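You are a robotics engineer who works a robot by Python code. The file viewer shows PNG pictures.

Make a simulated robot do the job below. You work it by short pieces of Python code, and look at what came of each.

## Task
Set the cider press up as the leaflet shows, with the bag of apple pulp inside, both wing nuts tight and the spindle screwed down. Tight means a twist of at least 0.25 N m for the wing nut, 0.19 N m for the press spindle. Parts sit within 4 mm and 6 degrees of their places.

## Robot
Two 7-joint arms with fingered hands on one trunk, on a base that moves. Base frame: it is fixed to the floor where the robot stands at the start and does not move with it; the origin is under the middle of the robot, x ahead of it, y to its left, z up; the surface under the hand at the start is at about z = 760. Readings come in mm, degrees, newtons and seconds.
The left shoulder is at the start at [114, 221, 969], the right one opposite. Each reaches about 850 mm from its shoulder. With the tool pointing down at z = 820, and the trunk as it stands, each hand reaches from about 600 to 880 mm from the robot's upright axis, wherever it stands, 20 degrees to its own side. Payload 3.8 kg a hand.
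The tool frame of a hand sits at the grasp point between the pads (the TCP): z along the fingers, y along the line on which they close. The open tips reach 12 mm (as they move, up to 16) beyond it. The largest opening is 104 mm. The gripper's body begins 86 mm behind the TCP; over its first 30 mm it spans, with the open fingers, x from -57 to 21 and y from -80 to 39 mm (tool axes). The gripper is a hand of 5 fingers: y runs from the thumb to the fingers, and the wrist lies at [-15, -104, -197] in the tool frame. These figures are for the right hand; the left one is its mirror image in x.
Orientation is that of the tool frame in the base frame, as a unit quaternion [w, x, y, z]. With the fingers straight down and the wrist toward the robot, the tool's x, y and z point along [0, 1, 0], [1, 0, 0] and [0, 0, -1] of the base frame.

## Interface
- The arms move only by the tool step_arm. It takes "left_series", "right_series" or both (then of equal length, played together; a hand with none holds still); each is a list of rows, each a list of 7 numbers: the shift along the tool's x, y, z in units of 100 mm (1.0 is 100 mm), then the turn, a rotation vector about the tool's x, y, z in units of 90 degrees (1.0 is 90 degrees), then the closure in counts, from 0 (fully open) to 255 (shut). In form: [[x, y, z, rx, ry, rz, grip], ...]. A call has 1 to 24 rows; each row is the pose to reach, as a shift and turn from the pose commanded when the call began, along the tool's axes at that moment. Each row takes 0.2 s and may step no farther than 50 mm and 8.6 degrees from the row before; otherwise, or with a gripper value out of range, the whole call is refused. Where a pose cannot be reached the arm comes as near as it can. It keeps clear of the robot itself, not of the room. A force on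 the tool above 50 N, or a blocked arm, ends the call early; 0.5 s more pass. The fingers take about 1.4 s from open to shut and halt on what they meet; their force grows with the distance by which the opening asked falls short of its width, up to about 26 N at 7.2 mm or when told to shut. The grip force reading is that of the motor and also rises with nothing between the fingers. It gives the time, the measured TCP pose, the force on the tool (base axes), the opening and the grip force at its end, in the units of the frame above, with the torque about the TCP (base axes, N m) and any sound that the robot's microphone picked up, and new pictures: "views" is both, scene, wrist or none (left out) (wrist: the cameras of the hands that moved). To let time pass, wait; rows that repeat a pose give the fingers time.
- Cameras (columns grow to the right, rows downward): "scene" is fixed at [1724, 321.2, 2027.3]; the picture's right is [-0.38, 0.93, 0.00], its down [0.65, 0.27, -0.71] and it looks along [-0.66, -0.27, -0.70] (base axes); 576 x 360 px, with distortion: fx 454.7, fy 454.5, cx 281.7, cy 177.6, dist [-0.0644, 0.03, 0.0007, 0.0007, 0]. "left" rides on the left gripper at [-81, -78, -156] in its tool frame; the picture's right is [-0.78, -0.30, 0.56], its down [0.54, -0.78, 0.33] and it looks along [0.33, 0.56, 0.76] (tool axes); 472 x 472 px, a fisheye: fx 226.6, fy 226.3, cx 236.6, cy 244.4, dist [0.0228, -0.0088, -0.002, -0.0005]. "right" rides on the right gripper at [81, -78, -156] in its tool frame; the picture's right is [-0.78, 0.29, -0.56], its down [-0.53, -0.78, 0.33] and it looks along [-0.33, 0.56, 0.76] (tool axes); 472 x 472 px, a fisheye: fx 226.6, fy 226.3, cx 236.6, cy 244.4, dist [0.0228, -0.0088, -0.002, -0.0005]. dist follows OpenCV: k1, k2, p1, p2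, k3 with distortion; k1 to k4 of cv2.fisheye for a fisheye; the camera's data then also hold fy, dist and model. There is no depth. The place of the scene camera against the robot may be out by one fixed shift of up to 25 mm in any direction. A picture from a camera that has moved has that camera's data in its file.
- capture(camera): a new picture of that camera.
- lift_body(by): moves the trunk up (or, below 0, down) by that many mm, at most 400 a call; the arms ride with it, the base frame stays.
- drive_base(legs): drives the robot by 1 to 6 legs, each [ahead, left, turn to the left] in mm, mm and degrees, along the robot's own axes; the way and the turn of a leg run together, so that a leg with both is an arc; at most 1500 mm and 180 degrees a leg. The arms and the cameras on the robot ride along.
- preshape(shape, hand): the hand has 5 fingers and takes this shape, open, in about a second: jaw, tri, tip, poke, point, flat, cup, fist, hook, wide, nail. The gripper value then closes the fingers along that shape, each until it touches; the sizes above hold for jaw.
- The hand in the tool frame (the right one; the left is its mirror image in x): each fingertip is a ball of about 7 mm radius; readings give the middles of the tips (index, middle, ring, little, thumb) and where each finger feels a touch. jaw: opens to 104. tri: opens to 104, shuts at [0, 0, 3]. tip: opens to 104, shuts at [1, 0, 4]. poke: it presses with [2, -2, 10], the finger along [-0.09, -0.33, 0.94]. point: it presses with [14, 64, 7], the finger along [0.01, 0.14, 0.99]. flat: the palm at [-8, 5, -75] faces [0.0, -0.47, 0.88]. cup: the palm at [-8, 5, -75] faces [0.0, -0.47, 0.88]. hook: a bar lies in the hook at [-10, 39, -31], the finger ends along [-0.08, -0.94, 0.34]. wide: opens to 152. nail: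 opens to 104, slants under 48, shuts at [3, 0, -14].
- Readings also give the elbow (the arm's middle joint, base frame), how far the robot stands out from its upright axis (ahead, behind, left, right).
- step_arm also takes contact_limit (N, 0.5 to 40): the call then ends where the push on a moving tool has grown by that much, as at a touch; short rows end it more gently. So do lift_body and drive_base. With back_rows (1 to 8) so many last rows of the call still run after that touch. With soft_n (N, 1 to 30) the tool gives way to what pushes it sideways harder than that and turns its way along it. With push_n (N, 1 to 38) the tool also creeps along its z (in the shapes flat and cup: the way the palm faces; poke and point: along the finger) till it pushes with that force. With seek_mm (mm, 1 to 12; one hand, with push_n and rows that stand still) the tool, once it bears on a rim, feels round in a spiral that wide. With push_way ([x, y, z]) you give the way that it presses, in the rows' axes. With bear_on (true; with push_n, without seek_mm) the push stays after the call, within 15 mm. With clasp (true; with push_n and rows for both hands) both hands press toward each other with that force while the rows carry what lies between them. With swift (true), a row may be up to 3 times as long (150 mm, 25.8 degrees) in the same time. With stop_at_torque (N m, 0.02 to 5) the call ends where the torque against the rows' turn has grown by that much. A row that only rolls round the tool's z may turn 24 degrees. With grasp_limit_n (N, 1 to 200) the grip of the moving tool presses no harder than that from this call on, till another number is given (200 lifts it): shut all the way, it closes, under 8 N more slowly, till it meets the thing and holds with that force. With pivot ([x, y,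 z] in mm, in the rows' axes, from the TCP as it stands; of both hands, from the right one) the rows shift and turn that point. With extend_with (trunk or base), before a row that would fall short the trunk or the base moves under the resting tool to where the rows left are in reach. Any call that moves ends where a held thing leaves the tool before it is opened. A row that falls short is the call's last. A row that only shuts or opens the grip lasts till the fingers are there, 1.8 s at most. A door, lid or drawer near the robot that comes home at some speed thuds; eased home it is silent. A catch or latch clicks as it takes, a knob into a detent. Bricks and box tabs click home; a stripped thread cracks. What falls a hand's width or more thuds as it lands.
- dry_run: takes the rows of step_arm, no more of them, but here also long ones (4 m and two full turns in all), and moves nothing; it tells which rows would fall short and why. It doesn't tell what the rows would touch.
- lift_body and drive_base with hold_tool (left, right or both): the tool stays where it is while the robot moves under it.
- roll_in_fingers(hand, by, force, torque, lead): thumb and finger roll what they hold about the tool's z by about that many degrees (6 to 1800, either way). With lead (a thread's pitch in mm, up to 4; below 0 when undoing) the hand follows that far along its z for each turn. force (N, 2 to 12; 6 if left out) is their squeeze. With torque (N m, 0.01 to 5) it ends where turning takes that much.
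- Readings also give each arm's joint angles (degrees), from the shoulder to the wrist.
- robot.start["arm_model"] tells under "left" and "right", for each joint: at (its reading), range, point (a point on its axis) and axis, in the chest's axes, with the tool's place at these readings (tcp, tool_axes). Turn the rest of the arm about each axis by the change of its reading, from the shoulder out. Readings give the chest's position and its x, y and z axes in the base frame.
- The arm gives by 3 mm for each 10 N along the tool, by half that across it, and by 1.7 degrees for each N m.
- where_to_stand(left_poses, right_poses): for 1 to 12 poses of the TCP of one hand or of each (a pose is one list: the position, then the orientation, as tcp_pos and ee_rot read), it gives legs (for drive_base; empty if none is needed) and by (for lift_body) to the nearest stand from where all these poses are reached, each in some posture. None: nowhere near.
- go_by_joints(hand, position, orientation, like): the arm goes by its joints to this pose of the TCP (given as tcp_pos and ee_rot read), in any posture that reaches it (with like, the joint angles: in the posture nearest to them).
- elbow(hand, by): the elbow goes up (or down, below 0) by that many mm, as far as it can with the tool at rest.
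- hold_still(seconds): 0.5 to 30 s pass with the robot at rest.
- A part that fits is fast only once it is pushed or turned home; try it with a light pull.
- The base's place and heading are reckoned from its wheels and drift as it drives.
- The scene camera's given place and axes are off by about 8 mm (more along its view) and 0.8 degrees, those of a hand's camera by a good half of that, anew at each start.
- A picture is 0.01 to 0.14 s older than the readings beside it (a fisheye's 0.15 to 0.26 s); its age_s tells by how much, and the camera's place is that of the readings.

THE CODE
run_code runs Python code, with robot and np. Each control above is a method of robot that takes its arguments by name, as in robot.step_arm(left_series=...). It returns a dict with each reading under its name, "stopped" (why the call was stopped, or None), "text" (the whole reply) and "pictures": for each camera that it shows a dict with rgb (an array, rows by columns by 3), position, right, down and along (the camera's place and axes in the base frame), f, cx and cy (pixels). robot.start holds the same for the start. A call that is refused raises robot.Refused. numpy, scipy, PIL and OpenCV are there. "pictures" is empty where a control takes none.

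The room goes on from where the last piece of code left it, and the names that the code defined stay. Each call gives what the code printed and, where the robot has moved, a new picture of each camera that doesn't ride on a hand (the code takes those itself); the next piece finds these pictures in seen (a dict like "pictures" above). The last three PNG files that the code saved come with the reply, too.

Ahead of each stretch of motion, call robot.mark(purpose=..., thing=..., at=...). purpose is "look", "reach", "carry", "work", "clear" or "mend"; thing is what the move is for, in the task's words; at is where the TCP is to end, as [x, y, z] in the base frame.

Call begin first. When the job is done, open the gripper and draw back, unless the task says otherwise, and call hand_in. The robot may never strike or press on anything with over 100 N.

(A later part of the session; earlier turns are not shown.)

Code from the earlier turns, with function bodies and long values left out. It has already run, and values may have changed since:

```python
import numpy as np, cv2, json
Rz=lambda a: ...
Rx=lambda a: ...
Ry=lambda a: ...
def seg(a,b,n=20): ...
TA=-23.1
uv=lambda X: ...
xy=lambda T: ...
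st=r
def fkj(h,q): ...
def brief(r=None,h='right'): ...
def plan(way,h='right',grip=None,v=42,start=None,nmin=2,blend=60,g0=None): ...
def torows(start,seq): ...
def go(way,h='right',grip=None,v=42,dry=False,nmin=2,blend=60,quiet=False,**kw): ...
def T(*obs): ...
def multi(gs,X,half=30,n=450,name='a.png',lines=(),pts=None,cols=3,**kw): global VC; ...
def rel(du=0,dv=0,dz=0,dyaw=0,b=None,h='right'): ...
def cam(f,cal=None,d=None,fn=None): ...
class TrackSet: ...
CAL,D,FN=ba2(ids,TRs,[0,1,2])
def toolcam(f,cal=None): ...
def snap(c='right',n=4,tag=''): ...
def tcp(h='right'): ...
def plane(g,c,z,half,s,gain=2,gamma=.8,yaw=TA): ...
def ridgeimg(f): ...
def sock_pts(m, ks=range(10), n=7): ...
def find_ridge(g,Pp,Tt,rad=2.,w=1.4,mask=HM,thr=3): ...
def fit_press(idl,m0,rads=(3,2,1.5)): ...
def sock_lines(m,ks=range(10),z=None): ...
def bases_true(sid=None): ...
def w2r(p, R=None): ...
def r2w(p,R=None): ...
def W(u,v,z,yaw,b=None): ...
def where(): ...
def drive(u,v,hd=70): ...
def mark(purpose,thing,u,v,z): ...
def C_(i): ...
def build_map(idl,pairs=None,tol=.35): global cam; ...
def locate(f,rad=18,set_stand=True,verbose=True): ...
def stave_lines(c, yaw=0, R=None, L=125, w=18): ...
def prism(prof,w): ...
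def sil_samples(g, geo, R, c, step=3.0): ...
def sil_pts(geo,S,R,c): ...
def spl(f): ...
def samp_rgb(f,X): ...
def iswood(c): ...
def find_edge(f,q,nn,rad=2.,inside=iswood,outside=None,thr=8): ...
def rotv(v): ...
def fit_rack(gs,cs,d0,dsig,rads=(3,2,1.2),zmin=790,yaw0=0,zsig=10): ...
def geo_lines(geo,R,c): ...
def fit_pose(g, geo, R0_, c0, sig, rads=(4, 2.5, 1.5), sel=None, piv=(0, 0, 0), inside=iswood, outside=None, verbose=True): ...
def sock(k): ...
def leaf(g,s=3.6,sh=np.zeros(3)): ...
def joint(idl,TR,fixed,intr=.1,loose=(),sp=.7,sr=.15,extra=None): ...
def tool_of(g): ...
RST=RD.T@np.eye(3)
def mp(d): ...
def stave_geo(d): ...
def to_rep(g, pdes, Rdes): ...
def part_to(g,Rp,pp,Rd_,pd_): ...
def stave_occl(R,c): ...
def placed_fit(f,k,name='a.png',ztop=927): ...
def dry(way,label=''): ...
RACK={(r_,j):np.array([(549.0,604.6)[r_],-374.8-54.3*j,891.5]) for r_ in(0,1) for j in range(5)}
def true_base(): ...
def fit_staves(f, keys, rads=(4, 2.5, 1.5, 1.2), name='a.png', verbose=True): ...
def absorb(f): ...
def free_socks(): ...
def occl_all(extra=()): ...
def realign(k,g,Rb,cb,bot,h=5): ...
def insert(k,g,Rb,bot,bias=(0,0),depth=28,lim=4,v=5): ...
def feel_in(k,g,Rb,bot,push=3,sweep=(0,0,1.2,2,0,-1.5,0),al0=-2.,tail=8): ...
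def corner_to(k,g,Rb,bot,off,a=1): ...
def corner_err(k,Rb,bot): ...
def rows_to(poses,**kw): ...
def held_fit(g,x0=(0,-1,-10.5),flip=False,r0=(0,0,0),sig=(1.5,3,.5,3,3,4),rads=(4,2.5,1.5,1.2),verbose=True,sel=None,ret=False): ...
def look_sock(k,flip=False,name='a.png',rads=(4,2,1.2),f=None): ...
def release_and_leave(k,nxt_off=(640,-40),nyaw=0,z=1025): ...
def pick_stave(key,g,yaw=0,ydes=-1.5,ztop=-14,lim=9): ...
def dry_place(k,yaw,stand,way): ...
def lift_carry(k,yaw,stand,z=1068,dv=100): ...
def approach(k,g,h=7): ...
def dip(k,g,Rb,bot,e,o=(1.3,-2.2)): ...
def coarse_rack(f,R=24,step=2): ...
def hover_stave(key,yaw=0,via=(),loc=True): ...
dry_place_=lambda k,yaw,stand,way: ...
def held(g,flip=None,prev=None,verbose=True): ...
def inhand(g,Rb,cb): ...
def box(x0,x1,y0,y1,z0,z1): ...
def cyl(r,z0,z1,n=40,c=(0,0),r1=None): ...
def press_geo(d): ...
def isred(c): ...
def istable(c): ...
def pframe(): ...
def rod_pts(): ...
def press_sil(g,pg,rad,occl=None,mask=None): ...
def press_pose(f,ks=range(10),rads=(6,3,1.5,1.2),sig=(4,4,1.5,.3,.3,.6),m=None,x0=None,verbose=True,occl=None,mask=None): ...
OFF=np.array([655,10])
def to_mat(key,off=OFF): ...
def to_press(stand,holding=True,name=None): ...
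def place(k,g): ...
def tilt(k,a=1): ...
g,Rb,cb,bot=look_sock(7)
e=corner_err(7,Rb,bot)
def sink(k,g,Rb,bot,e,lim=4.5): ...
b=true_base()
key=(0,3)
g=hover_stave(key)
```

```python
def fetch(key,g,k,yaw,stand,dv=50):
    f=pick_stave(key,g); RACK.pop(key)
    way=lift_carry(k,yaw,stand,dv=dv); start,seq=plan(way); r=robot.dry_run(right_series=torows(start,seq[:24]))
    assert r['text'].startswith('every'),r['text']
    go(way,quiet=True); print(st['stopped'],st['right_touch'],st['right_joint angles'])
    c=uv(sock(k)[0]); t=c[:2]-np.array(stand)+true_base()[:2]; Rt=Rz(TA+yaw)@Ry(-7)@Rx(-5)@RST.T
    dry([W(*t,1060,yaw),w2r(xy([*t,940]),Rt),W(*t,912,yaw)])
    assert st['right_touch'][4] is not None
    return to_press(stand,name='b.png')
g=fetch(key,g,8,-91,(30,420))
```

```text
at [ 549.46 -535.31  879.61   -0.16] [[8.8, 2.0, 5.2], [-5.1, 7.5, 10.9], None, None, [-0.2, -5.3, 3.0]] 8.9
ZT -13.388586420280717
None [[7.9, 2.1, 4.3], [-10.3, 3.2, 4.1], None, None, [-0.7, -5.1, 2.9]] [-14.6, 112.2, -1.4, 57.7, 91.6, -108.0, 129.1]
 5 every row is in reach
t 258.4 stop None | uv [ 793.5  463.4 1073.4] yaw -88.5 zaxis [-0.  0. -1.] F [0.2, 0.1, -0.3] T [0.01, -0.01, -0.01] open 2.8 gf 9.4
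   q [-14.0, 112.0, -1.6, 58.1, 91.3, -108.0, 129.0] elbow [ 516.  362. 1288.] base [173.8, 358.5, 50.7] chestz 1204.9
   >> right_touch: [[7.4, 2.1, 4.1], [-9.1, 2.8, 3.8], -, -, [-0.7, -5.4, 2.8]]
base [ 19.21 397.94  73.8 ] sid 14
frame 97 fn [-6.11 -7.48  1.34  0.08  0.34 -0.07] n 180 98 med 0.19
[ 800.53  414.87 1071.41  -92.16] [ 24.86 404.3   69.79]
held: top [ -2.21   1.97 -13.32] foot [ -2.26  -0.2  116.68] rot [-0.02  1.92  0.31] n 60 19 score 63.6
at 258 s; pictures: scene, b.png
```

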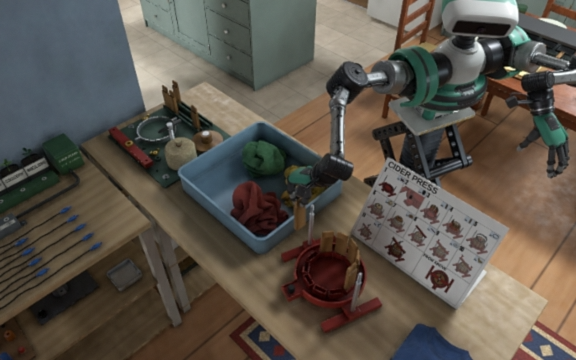

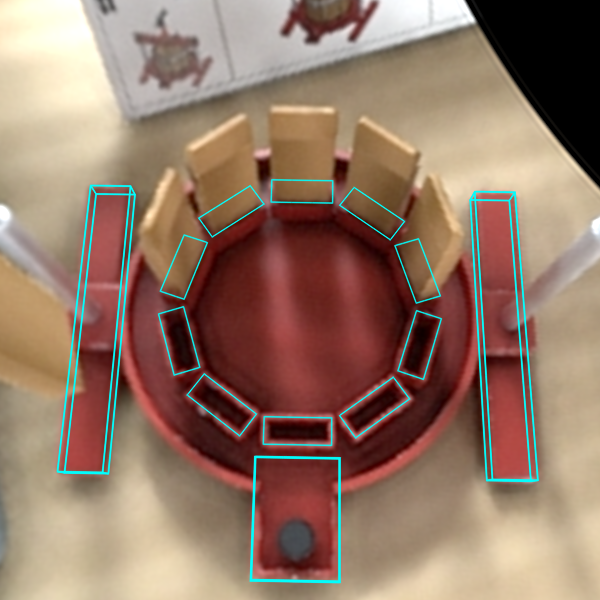

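```python
g,Rb,cb,bot,e,dep=place(8,g)
```

```text
None [0.2, -0.5, -0.3] [-60.2, 120.9, 16.5, 47.5, 106.7, -99.1, 132.3]
frame 98 fn [-4.21  0.34  1.56 -0.29 -0.08  0.12] n 161 83 med 0.22
held: top [ -2.92   1.32 -13.48] foot [ -2.77   1.19 116.54] rot [ 0.07  1.03 -0.81] n 51 13 score 50.7
foot - socket (out, along, up) [ 2.71 -1.26  9.36] turn [-4.25 -8.15 -0.16]
corner - socket corner [ 3.52 -1.82  7.14]
    stopped in row 5 (right hand F [0.3, 0.5, 0.4] z 938.1 []
frame 99 fn [-2.34 -0.81 -0.58 -0.09  0.06  0.08] n 176 76 med 0.27
held: top [ -1.61   2.02 -13.65] foot [ -1.53  -0.   116.35] rot [0.04 1.86 0.89] n 60 14 score 58.6
foot - socket (out, along, up) [-0.88  0.34  2.41] turn [-5.06 -5.94  2.29]
corner - socket corner [-0.88 -0.52  0.14]
at 263 s; pictures: scene, a.png
```

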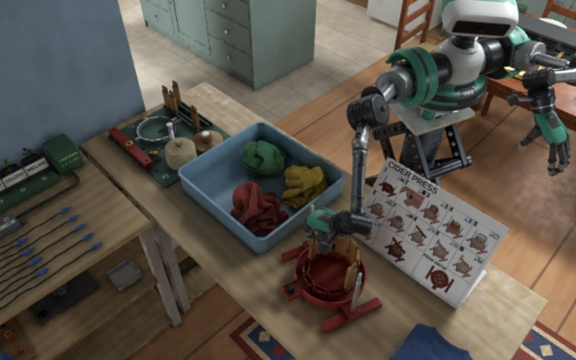

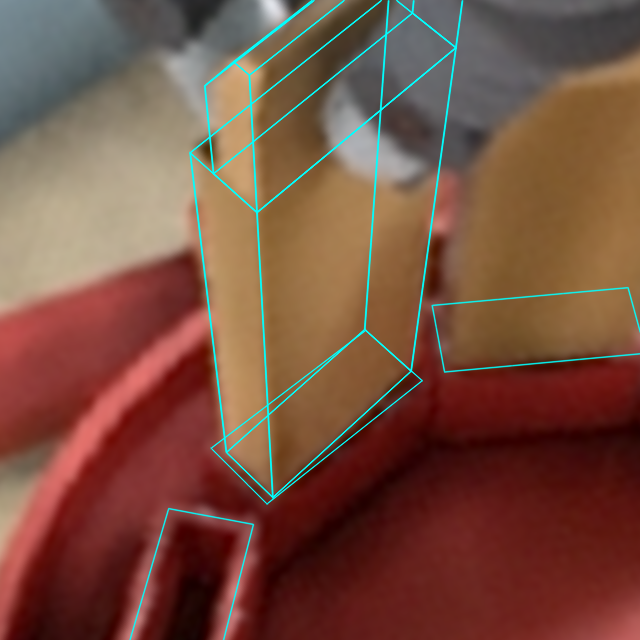

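```python
def dip(k,g,Rb,bot,e,o=(1.9,-2.8)):
    if e[2]<1.5: ps=[[e[0],e[1],2],[o[0],o[1],2.5],[o[0],o[1],1],[o[0],o[1],-1],[o[0],o[1],-2.4]]
    else: ps=[[o[0],o[1],z] for z in (max(e[2]-1,2.5),2,0,-1.3,-2.4)]
    rows_to([corner_to(k,g,Rb,bot,p) for p in ps],contact_limit=3)
    g,Rb,cb,bot=look_sock(k); e=corner_err(k,Rb,bot); return g,Rb,cb,bot,e
def finish(k,g,Rb,bot,e):
    g,Rb,cb,bot,e=dip(k,g,Rb,bot,e); dep=None
    if -.3<e[0]<4 and -5.5<e[1]<.3 and e[2]<-.6: f,dep=sink(k,g,Rb,bot,e)
    return g,Rb,cb,bot,e,dep
def place(k,g):
    g,Rb,cb,bot,e=approach(k,g)
    if abs(e[0]-1.5)>6 or abs(e[1]+2)>7: print('far off'); return g,Rb,cb,bot,e,None
    return finish(k,g,Rb,bot,e)
g,Rb,cb,bot,e,dep=finish(8,g,Rb,bot,e)
```

```text
None F [0.3, 0.5, -0.1] z 935.4 []
frame 100 fn [-1.85 -0.88 -0.15 -0.22  0.04 -0.01] n 171 77 med 0.27
held: top [ -3.     2.21 -13.36] foot [ -1.09   0.17 116.62] rot [0.84 1.86 0.63] n 52 13 score 53.3
foot - socket (out, along, up) [ 1.31 -1.18  0.7 ] turn [-4.3  -6.88  0.11]
corner - socket corner [ 2.   -1.77 -1.41]
    stopped in row 10 (right han F [-0.2, -0.4, -0.1] z 913.0 []
TCP z 913.7 foot about -20.6
at 267 s; pictures: scene, a.png, b.png
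```

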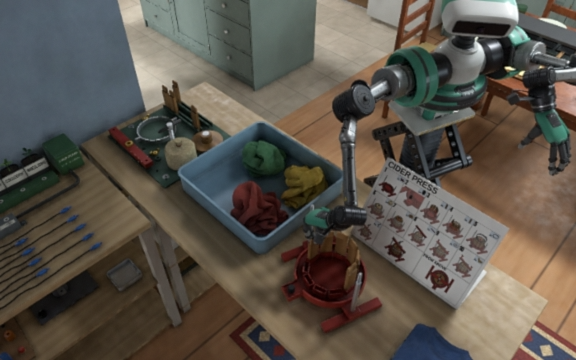

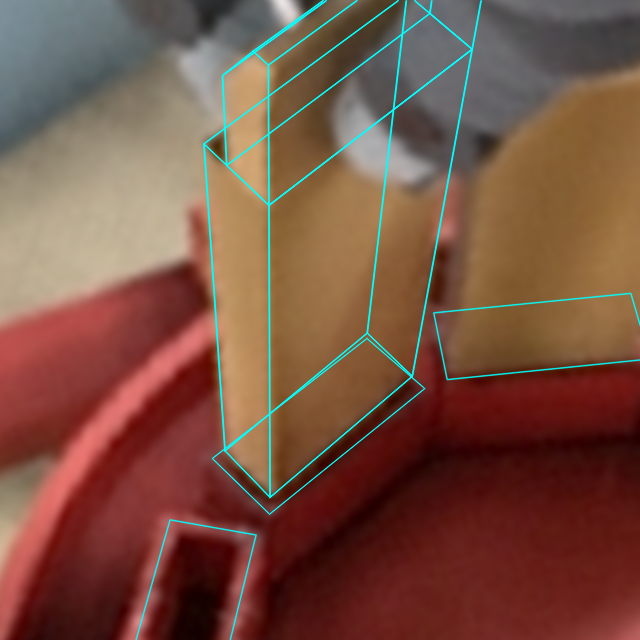

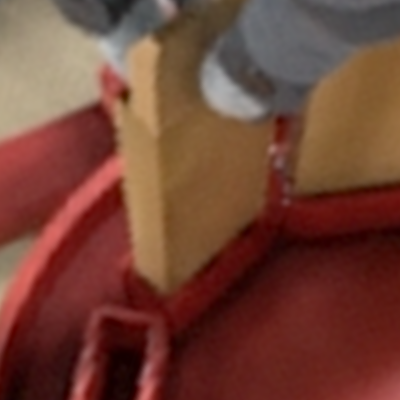

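```python
release_and_leave(8,nxt_off=OFF,nyaw=0)
key=(0,4); to_mat(key); g=hover_stave(key)
```

```text
frame 102 fn [-2.93 -1.57 -0.95 -0.16 -0.18 -0.04] n 165 76 med 0.28
fit [ 0.33  0.45 -2.4   0.34 -0.18  0.24] n 36 med 0.14
top [767.1  450.96 922.59] lean [-0.03 -0.25 -2.41]
None [50.8, 140.8, -67.8, 126.5, 71.8, -50.1, 80.4]
t 277.9 stop None | uv [ 621.2 -562.8 1018.9] yaw 5.4 zaxis [ 0. -0. -1.] F [0.0, -0.2, 0.9] T [0.0, -0.03, -0.03] open 27.1 gf 0.1
   q [50.7, 140.7, -67.8, 126.5, 71.7, -50.2, 80.6] elbow [ 355. -841. 1350.] base [-274.9, -571.7, 52.2] chestz 1200.0
base [ -28.56 -633.72   75.3 ] sid 15
frame 103 inl 76 near 7 med 0.63 drift [-74.66  -4.42  -4.48] fn [-0.    0.    0.57  0.02 -0.05 -0.  ]
coarse (np.float64(36.95727962447154), np.float64(-1.5), np.float64(1.5))
rack fit [ 1.11 -0.02 -0.33 -0.01  0.03 -0.  ] n 129 med 0.16
[ 552.87 -593.98 1019.      0.95] [ -99.97 -614.96   70.82]
None [49.4, 130.8, -79.4, 125.7, 51.8, -46.9, 97.9]
coarse (np.float64(54.83798838524831), np.float64(-1.5), np.float64(-1.5))
rack fit [-0.32  0.46 -2.51  0.03  0.03 -0.01] n 133 med 0.14
at 280 s; pictures: scene, b.png, a.png
```

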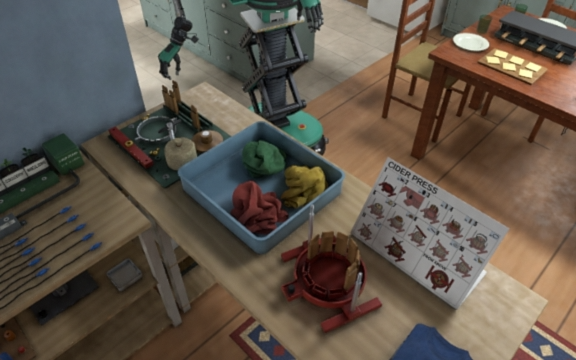

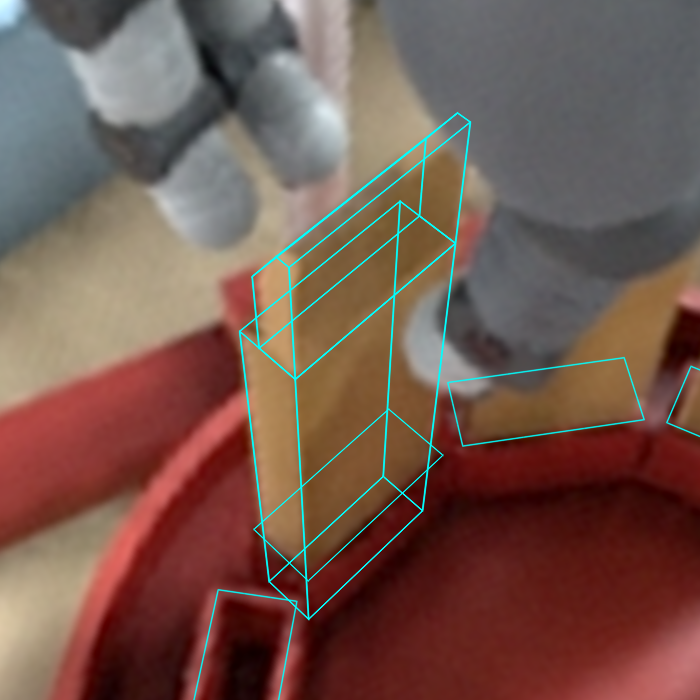

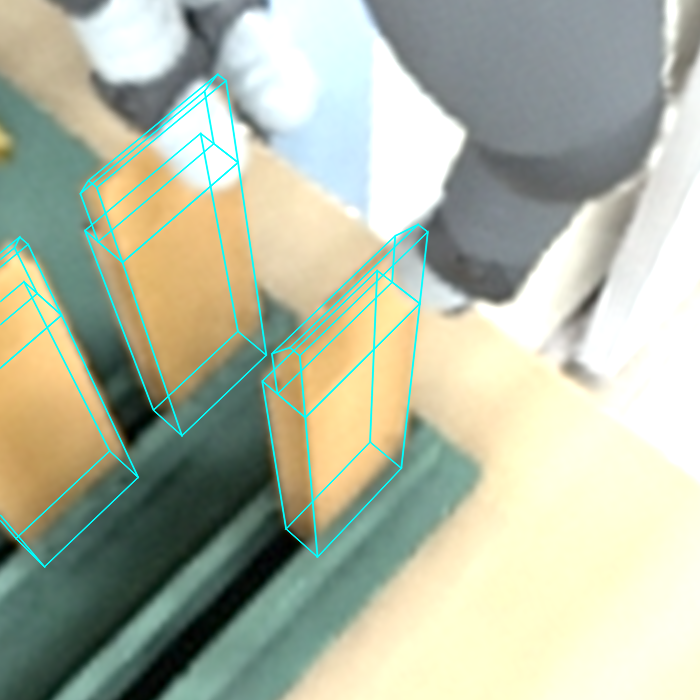

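```python
g=fetch(key,g,9,-55,(30,400))
g,Rb,cb,bot,e,dep=place(9,g)
```

```text
at [ 551.78 -591.41  880.91   -0.13] [[9.4, 3.5, 3.7], [-9.9, 3.8, 3.2], None, None, [0.4, -3.7, 2.8]] 9.1
ZT -12.09341530022266
None [[9.5, 4.6, 4.0], [-9.3, 4.2, 3.8], None, None, [-0.4, -3.4, 2.8]] [16.8, 99.6, -10.8, 75.6, 62.8, -104.6, 104.3]
 4 every row is in reach
t 294.1 stop None | uv [ 787.9  524.7 1074.8] yaw -50.1 zaxis [-0. -0. -1.] F [-0.2, 0.4, 0.4] T [-0.01, 0.01, -0.01] open 3.2 gf 8.9
   q [17.4, 99.8, -11.6, 75.7, 63.2, -104.4, 104.0] elbow [ 519.  326. 1242.] base [168.2, 364.3, 52.6] chestz 1203.5
   >> right_touch: [[7.1, 3.9, 2.6], [-9.2, 3.9, 3.2], -, -, [-1.3, -2.9, 3.1]]
base [ 11.79 401.08  75.7 ] sid 16
frame 106 fn [-9.76 -7.51 -0.7  -0.12  0.27  0.14] n 229 79 med 0.19
[ 797.81  465.28 1074.55  -54.41] [ 14.69 401.31  71.36]
held: top [ -1.67   2.19 -12.16] foot [ -0.18   6.95 117.76] rot [ 0.67 -1.12 -0.38] n 48 20 score 54.8
None [0.0, -0.4, -0.1] [-43.3, 109.0, 15.9, 64.2, 78.2, -85.7, 112.5]
frame 107 fn [-0.31 -0.37 -0.03 -0.17  0.5  -0.15] n 235 69 med 0.19
held: top [ -1.69   3.13 -12.33] foot [ -0.09   5.46 117.66] rot [ 0.71 -0.06 -0.18] n 51 18 score 57.1
foot - socket (out, along, up) [-0.18 -2.66  6.93] turn [-5.27 -5.95  0.95]
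corner - socket corner [ 0.24 -3.37  4.6 ]
    None F [0.2, 0.3, -0.2] z 936.7 []
frame 108 fn [ 0.73 -0.76 -1.24 -0.4   0.53 -0.26] n 244 60 med 0.22
held: top [ -1.23   2.58 -12.59] foot [ -0.25   5.39 117.39] rot [ 0.46 -0.26 -1.8 ] n 68 18 score 67.9
foot - socket (out, along, up) [ 1.94 -1.71  0.53] turn [-5.24 -7.39 -1.27]
corner - socket corner [ 3.1  -2.19 -1.9 ]
    stopped in row 10 (right han F [1.3, -0.3, -0.6] z 915.0 []
TCP z 915.5 foot about -19.3
at 301 s; pictures: scene, a.png, b.png
```

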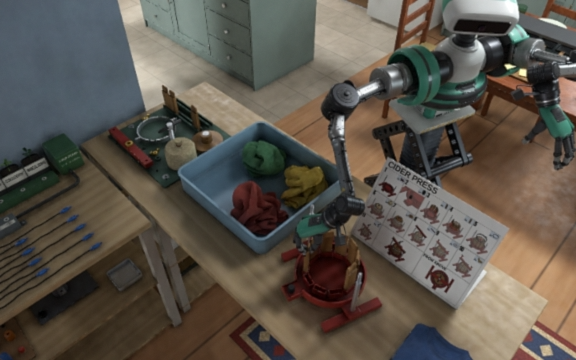

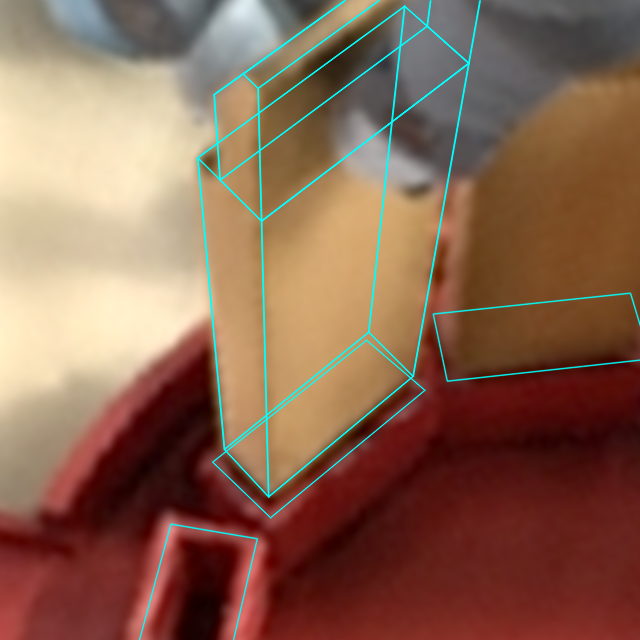

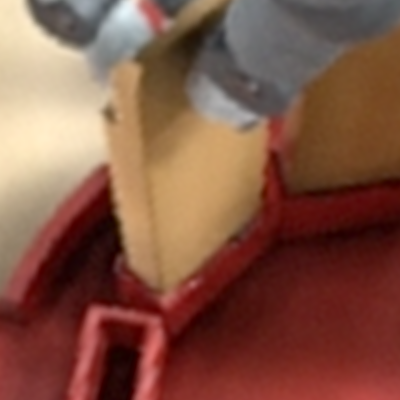

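```python
OFF=np.array([700,0])
release_and_leave(9,nxt_off=OFF,nyaw=0)
key=(1,3); to_mat(key,OFF); g=hover_stave(key)
```

```text
frame 110 fn [-1.06 -1.21 -2.25 -0.35  0.48  0.04] n 238 60 med 0.28
fit [ 0.16  0.51 -0.95  0.02 -0.34 -0.59] n 51 med 0.16
top [811.45 464.92 924.03] lean [-0.53  0.49 -0.97]
None [-29.7, 42.9, 72.1, 117.4, 35.1, -98.8, 37.9]
t 310.9 stop None | uv [ 657.1 -525.4 1018.6] yaw 3.0 zaxis [ 0.01 -0.   -1.  ] F [1.1, 0.2, 0.3] T [-0.03, 0.01, -0.02] open 27.8 gf 0.1
   q [-29.7, 42.9, 72.0, 117.4, 35.1, -98.7, 37.9] elbow [ 365. -744. 1031.] base [-257.8, -494.5, 50.9] chestz 1200.2
base [ -43.12 -556.     74.  ] sid 17
frame 111 inl 96 near 9 med 0.72 drift [-75.4  -17.39  -4.77] fn [ 0.   -0.    0.08 -0.09 -0.07 -0.  ]
coarse (np.float64(29.303884299973934), np.float64(-1.5), np.float64(-3.0))
rack fit [ 0.02  1.69  0.18 -0.02  0.07  0.39] n 97 med 0.29
[ 595.21 -571.54 1017.37   -1.54] [-106.08 -549.18   69.61]
None [-29.0, 39.8, 58.5, 112.9, 28.8, -86.1, 42.5]
coarse (np.float64(37.415035494353674), np.float64(-1.5), np.float64(0.0))
rack fit [-0.27  2.06  0.03 -0.01  0.03  0.19] n 28 med 0.24
at 313 s; pictures: scene, b.png, a.png
```

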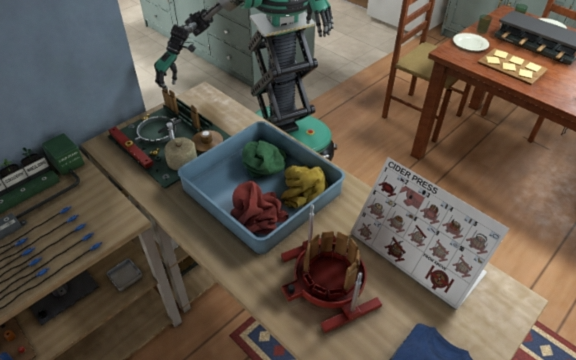

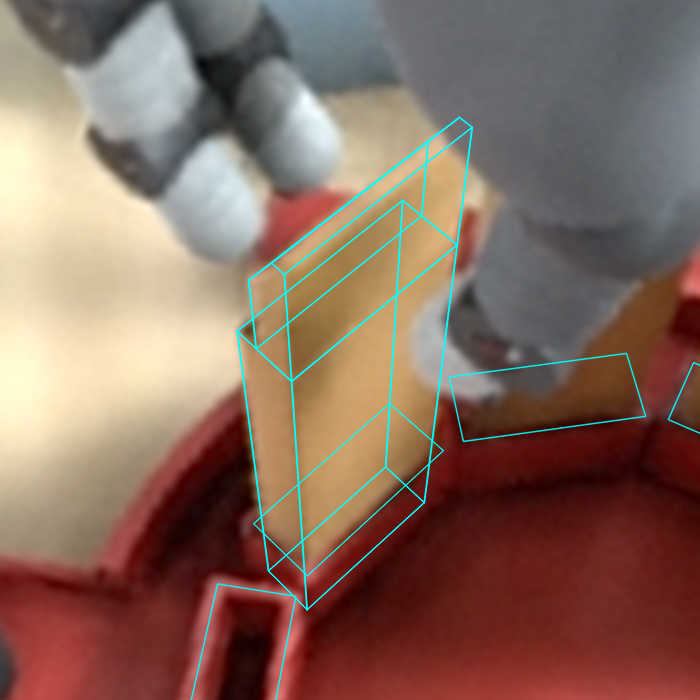

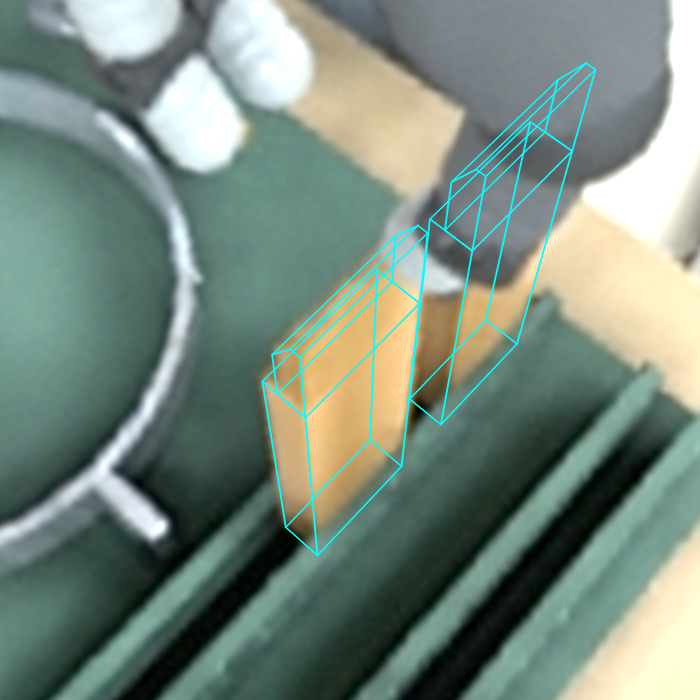

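```python
LEAF=np.array([[574,447+a*416,762]+np.array([-150,0,264])*b for a in np.linspace(0,1,22) for b in np.linspace(0,1,16)])
def arm_clear(stand=None):
    b=true_base(); sh=np.zeros(3) if stand is None else np.r_[np.array(stand[:2])-b[:2],0]
    Cm=np.array(st['chest axes']).T; p,R,pts,J=fkj('right',st['right_joint angles']); P_=pts@Cm.T+st['chest position']; P_+=np.array(st['right_tcp_pos'])-(Cm@p+st['chest position'])
    P_=np.array([uv(r2w(q)) for q in P_])+sh; A=np.vstack([seg(P_[1],P_[3]),seg(P_[3],P_[5])])
    d=np.linalg.norm(A[:,None]-LEAF[None],axis=2).min(); over=A[A[:,0]>400]
    print('elbow',P_[3].round(),'to leaflet',round(d),'lowest over table',round(over[:,2].min()) if len(over) else None); return d,(over[:,2].min() if len(over) else 2000)
def fetch(key,g,k,yaw,stand,dv=50):
    f=pick_stave(key,g); RACK.pop(key)
    way=lift_carry(k,yaw,stand,dv=dv); start,seq=plan(way); r=robot.dry_run(right_series=torows(start,seq[:24]))
    assert r['text'].startswith('every'),r['text']
    go(way,quiet=True); print(st['stopped'],st['right_touch'],st['right_joint angles'])
    c=uv(sock(k)[0]); t=c[:2]-np.array(stand)+true_base()[:2]; Rt=Rz(TA+yaw)@Ry(-7)@Rx(-5)@RST.T
    dry([W(*t,1060,yaw),w2r(xy([*t,940]),Rt),W(*t,912,yaw)])
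    d,zl=arm_clear(stand)
    assert st['right_touch'][4] is not None and d>110 and zl>980
    return to_press(stand,name='b.png')
g=fetch(key,g,0,-19,(30,380),dv=30)
```

```text
at [ 607.74 -539.31  876.23   -0.16] [[8.9, 4.4, 7.3], [-8.9, 4.7, 7.2], None, None, [-0.2, -6.5, 3.2]] 9.1
ZT -16.770667583930845
None [[9.4, 1.9, 3.5], [-9.0, 2.2, 3.7], None, None, [1.0, -5.0, 2.8]] [-15.0, 91.6, 29.9, 76.7, 53.9, -89.9, 72.8]
 4 every row is in reach
elbow [ 535.  267. 1211.] to leaflet 229 lowest over table 1203
t 325.9 stop None | uv [ 801.6  603.9 1073.4] yaw -12.9 zaxis [ 0.  0. -1.] F [0.0, 0.4, -1.3] T [-0.03, 0.02, 0.01] open 3.2 gf 9.0
   q [-14.6, 91.1, 29.8, 77.3, 53.0, -90.0, 73.1] elbow [ 526.  339. 1207.] base [166.5, 362.3, 52.5] chestz 1206.5
   >> right_touch: [[8.8, 1.6, 3.8], [-9.8, 3.4, 3.6], -, -, [-0.3, -4.7, 3.8]]
base [ 11.01 398.58  75.6 ] sid 18
frame 114 fn [ -6.59 -17.73  -0.31  -0.07   0.13  -0.37] n 225 52 med 0.1
[ 824.45  523.68 1072.44  -17.63] [ 18.79 384.42  70.85]
held: top [  0.56   1.   -16.74] foot [  1.29  -6.47 113.06] rot [0.43 4.25 5.47] n 55 19 score 63.2
at 326 s; pictures: scene, b.png
```

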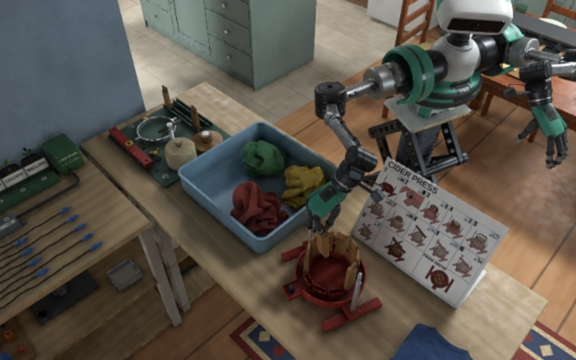

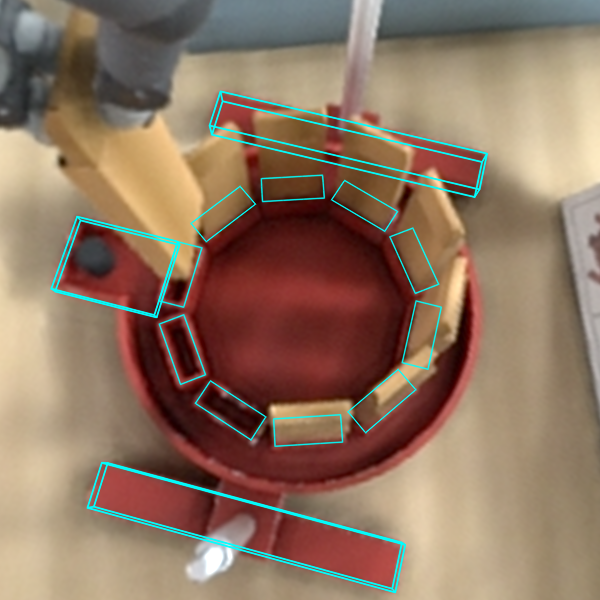

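```python
g,Rb,cb,bot,e,dep=place(0,g); arm_clear()
```

```text
None [-0.5, 0.6, -0.6] [-37.4, 100.6, 18.3, 78.4, 52.5, -76.1, 101.5]
frame 115 fn [ 0.07 -0.6  -0.71 -0.03  0.03 -0.1 ] n 248 50 med 0.13
held: top [  1.29   0.87 -16.8 ] foot [  1.45  -6.79 112.99] rot [0.2  4.34 5.92] n 79 19 score 78.5
foot - socket (out, along, up) [ 0.29 -0.64  7.11] turn [-5.27 -6.88  1.1 ]
corner - socket corner [ 0.69 -1.38  4.69]
    stopped in row 5 (right hand F [-0.5, -0.2, -0.6] z 937.2 []
frame 116 fn [ 0.48 -0.78 -1.12  0.13  0.14 -0.01] n 254 49 med 0.13
held: top [  0.93   0.41 -16.85] foot [  1.52  -5.09 113.05] rot [0.34 3.38 6.13] n 78 16 score 75.3
foot - socket (out, along, up) [ 4.63 -1.52  4.1 ] turn [-4.75 -7.87  0.82]
corner - socket corner [ 5.13 -2.2   1.74]
elbow [ 527.  317. 1228.] to leaflet 223 lowest over table 1107
at 331 s; pictures: scene, a.png
```

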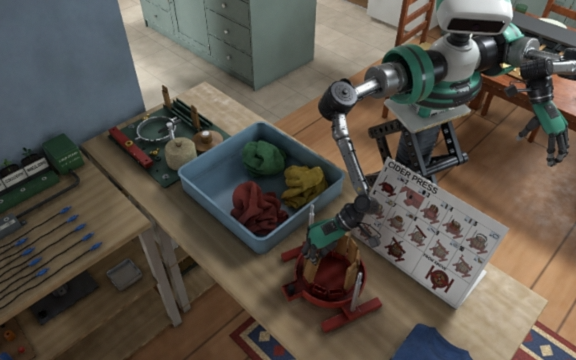

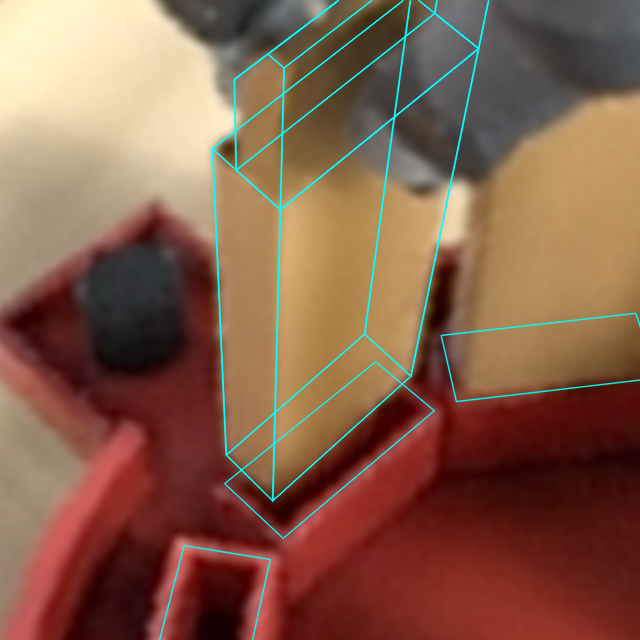

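```python
c=sock(0)[0]; mark('carry','stave',*uv(c)[:2],915)
g,Rb,cb,bot,e,dep=finish(0,g,Rb,bot,e); print(dep)
```

```text
    None F [-0.3, 0.2, -0.5] z 931.3 []
frame 117 fn [-2.73  0.42  0.41 -0.05 -0.22 -0.1 ] n 268 40 med 0.15
held: top [  0.41   0.21 -16.79] foot [  3.99  -4.04 113.11] rot [1.63 2.75 6.44] n 72 19 score 73.6
foot - socket (out, along, up) [ 1.22 -1.04  0.57] turn [-3.81 -8.21  1.29]
corner - socket corner [ 1.56 -1.75 -1.54]
    stopped in row 10 (right han F [0.4, -0.1, -0.2] z 914.1 []
TCP z 912.7 foot about -18.1
-18.07028616307275
at 335 s; pictures: scene, a.png, b.png
```

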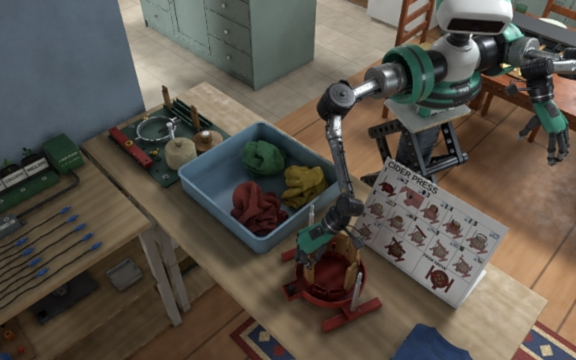

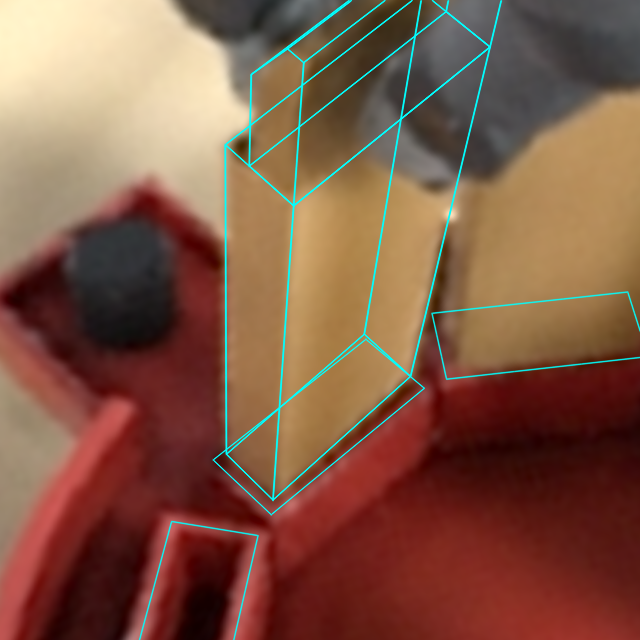

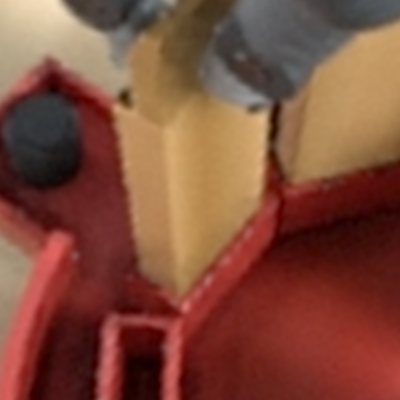

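```python
release_and_leave(0,nxt_off=OFF,nyaw=0); key=(1,4); to_mat(key,OFF); g=hover_stave(key)
```

```text
frame 119 fn [ 0.56 -0.26 -1.62 -0.08  0.29  0.07] n 262 36 med 0.19
fit [-0.08 -0.06 -2.26 -0.29  0.18  0.44] n 62 med 0.13
top [839.57 501.19 922.74] lean [ 0.28  0.51 -2.26]
None [-28.8, 44.0, 71.2, 117.2, 34.9, -99.5, 38.5]
t 344.4 stop None | uv [ 674.4 -542.6 1023.2] yaw 4.1 zaxis [ 0. -0. -1.] F [-0.1, -0.1, 0.4] T [0.02, -0.01, 0.02] open 24.5 gf 0.0
   q [-28.8, 44.0, 71.2, 117.2, 34.9, -99.6, 38.6] elbow [ 392. -772. 1033.] base [-254.8, -539.3, 52.5] chestz 1201.6
base [ -22.78 -596.03   75.6 ] sid 19
frame 120 inl 52 near 9 med 0.79 drift [-86.35 -36.07  -5.63] fn [ 0.   -0.    0.23 -0.02  0.01 -0.  ]
coarse (np.float64(23.841928439109456), np.float64(-1.5), np.float64(-1.5))
rack fit [ 0.99  0.41  0.54 -0.02  0.02  0.56] n 54 med 0.21
[ 612.14 -609.23 1022.27   -0.7 ] [ -89.2  -601.76   70.52]
None [-30.5, 36.2, 59.7, 117.3, 27.9, -87.6, 42.9]
coarse (np.float64(38.39913862856711), np.float64(0.0), np.float64(-1.5))
rack fit [-0.15  4.28 -0.13  0.01  0.01  0.06] n 27 med 0.17
at 346 s; pictures: scene, b.png, a.png
```

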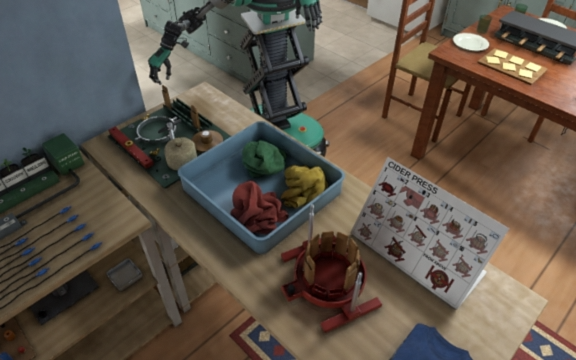

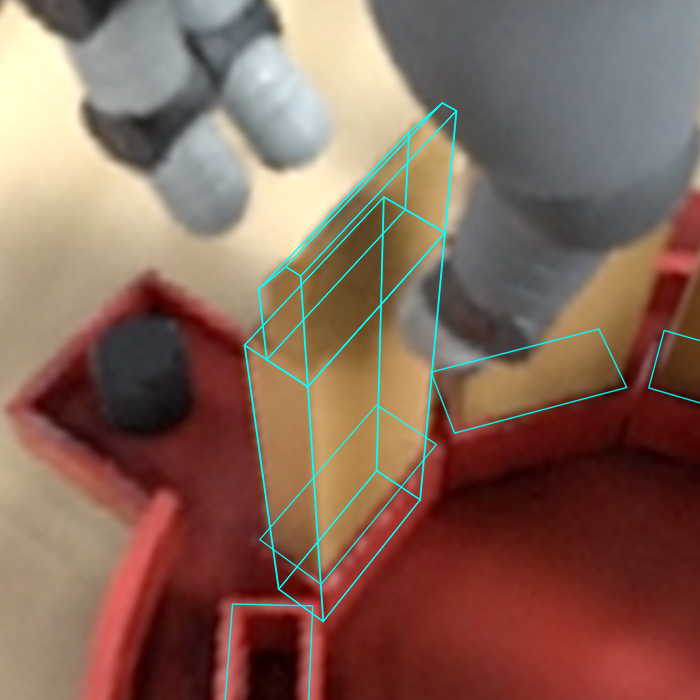

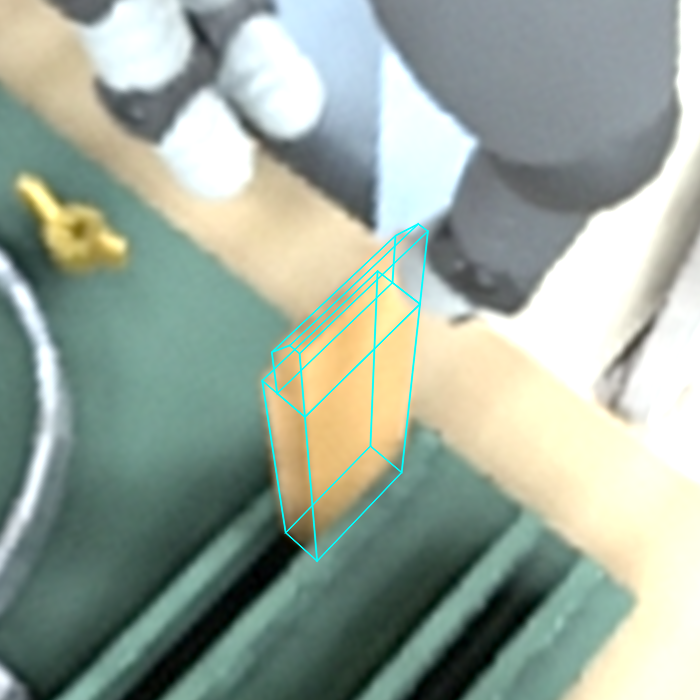

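```python
g=fetch(key,g,1,17,(30,380),dv=30)
```

```text
at [ 608.97 -594.62  878.84    0.19] [[8.4, 0.0, 4.2], [-3.3, 4.6, 10.7], None, None, [-0.3, -7.6, 3.2]] 8.7
ZT -14.155993951051187
None [[9.2, -0.2, 3.4], [-8.5, 0.6, 3.2], None, None, [0.1, -5.8, 3.2]] [-14.9, 87.4, 35.3, 75.4, 61.9, -74.4, 37.3]
 4 every row is in reach
elbow [ 534.  264. 1191.] to leaflet 222 lowest over table 1191
t 360.0 stop None | uv [ 799.3  652.6 1075.1] yaw 22.8 zaxis [ 0.  0. -1.] F [0.8, -0.4, -0.2] T [0.03, -0.01, -0.01] open 2.9 gf 8.9
   q [-14.6, 86.7, 35.4, 76.0, 61.0, -74.2, 37.5] elbow [ 520.  335. 1190.] base [166.4, 365.3, 53.0] chestz 1205.1
   >> right_touch: [[8.4, 1.1, 4.1], [-8.3, 0.6, 3.0], -, -, [0.9, -5.7, 3.1]]
base [  9.74 401.3   76.1 ] sid 20
frame 123 fn [ -2.64 -13.05   0.24  -0.21   0.15  -0.85] n 229 35 med 0.1
[ 841.13  554.2  1073.51   16.88] [ 29.6  386.09  70.18]
held: top [  0.91   1.07 -14.07] foot [ -0.59  -7.7  115.64] rot [-0.7   4.83 -1.48] n 76 18 score 84.7
at 360 s; pictures: scene, b.png
```

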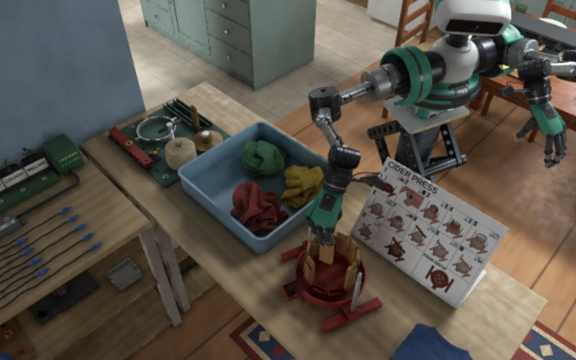

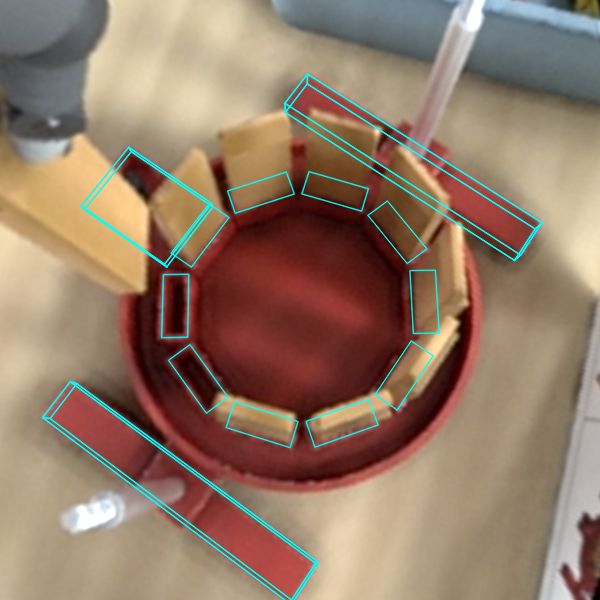

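```python
g,Rb,cb,bot,e,dep=place(1,g); print(dep)
```

```text
None [0.2, -0.2, 0.5] [-18.3, 66.0, 30.9, 91.2, 31.1, -61.8, 46.6]
frame 124 fn [-4.02 -3.26  0.15 -0.2  -0.22  0.07] n 231 18 med 0.12
held: top [ -0.92   1.14 -14.14] foot [  2.68  -8.35 115.48] rot [ 1.59  5.16 -0.15] n 69 5 score 61.7
foot - socket (out, along, up) [0.48 1.07 8.44] turn [-2.85 -6.95  2.12]
corner - socket corner [0.52 0.28 6.75]
    None F [-0.2, -0.4, 0.2] z 932.7 []
frame 125 fn [-3.74 -0.79  0.35 -0.19 -0.19 -0.02] n 245 13 med 0.18
held: top [ -0.09   0.51 -14.43] foot [ -1.31  -7.54 115.33] rot [-0.57  4.51 -1.4 ] n 66 8 score 63.2
foot - socket (out, along, up) [ 1.67 -4.97 -0.5 ] turn [-6.78 -7.59 -0.58]
corner - socket corner [ 2.65 -5.59 -3.45]
None
at 364 s; pictures: scene, a.png
```

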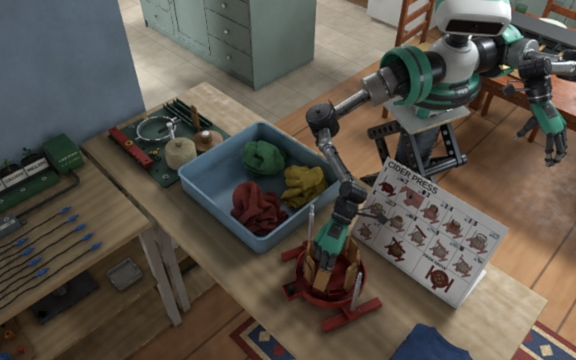

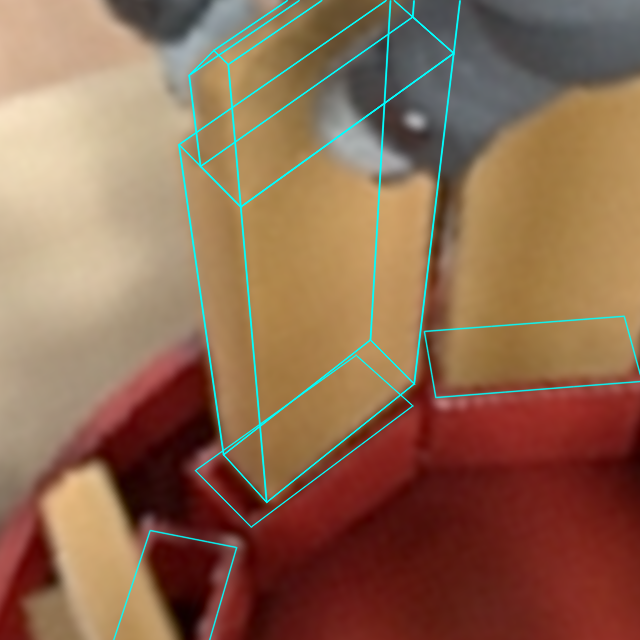

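```python
f,dep=sink(1,g,Rb,bot,e)
```

```text
stopped in row 10 (right han F [-1.0, -0.9, -1.4] z 915.0 []
TCP z 913.0 foot about -19.2
at 367 s; pictures: scene, b.png
```

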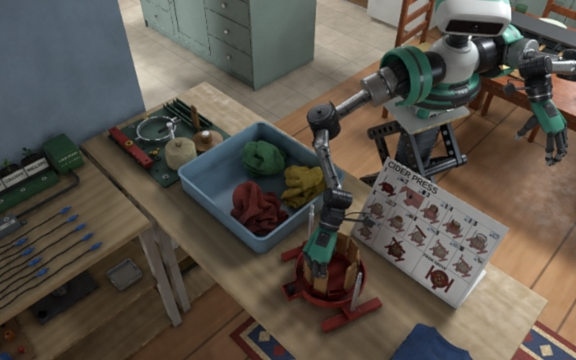

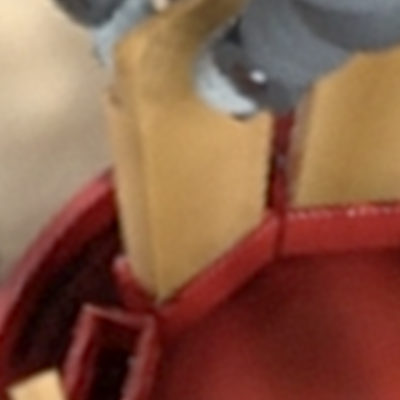

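```python
release_and_leave(1,nxt_off=OFF,nyaw=0); key=(1,0); to_mat(key,OFF); g=hover_stave(key)
```

```text
frame 127 fn [-2.91 -2.57 -0.9  -0.19 -0.3   0.  ] n 255 13 med 0.11
fit [ 0.04  0.18 -1.91  0.26 -0.21  0.21] n 55 med 0.12
top [839.85 546.3  923.08] lean [-0.38 -0.36 -1.92]
None [-26.3, 43.9, 70.4, 117.0, 34.5, -100.4, 37.1]
t 375.0 stop None | uv [ 663.8 -293.1 1021. ] yaw 6.4 zaxis [-0.01  0.   -1.  ] F [-0.1, 0.8, -0.3] T [-0.03, 0.0, -0.01] open 25.9 gf 0.0
   q [-26.3, 44.0, 70.3, 117.0, 34.5, -100.5, 37.1] elbow [ 389. -528. 1025.] base [-174.2, -327.9, 53.7] chestz 1199.5
base [ -31.59 -369.95   76.8 ] sid 21
frame 128 inl 276 near 8 med 0.39 drift [-76.12 -50.3   -6.55] fn [ 0.    0.    0.49  0.03 -0.13 -0.  ]
coarse (np.float64(13.660620975820468), np.float64(0.0), np.float64(-1.5))
rack fit [-1.67 -0.65  0.08 -0.02  0.03  0.18] n 43 med 0.31
[ 612.14 -370.96 1020.2     0.18] [ -86.67 -370.72   70.43]
None [-29.0, 33.9, 62.7, 117.1, 28.4, -88.1, 38.2]
coarse (np.float64(24.271638795087505), np.float64(0.0), np.float64(4.5))
rack fit [-1.73 -0.22 -0.4  -0.01  0.    0.19] n 35 med 0.09
at 377 s; pictures: scene, b.png, a.png
```

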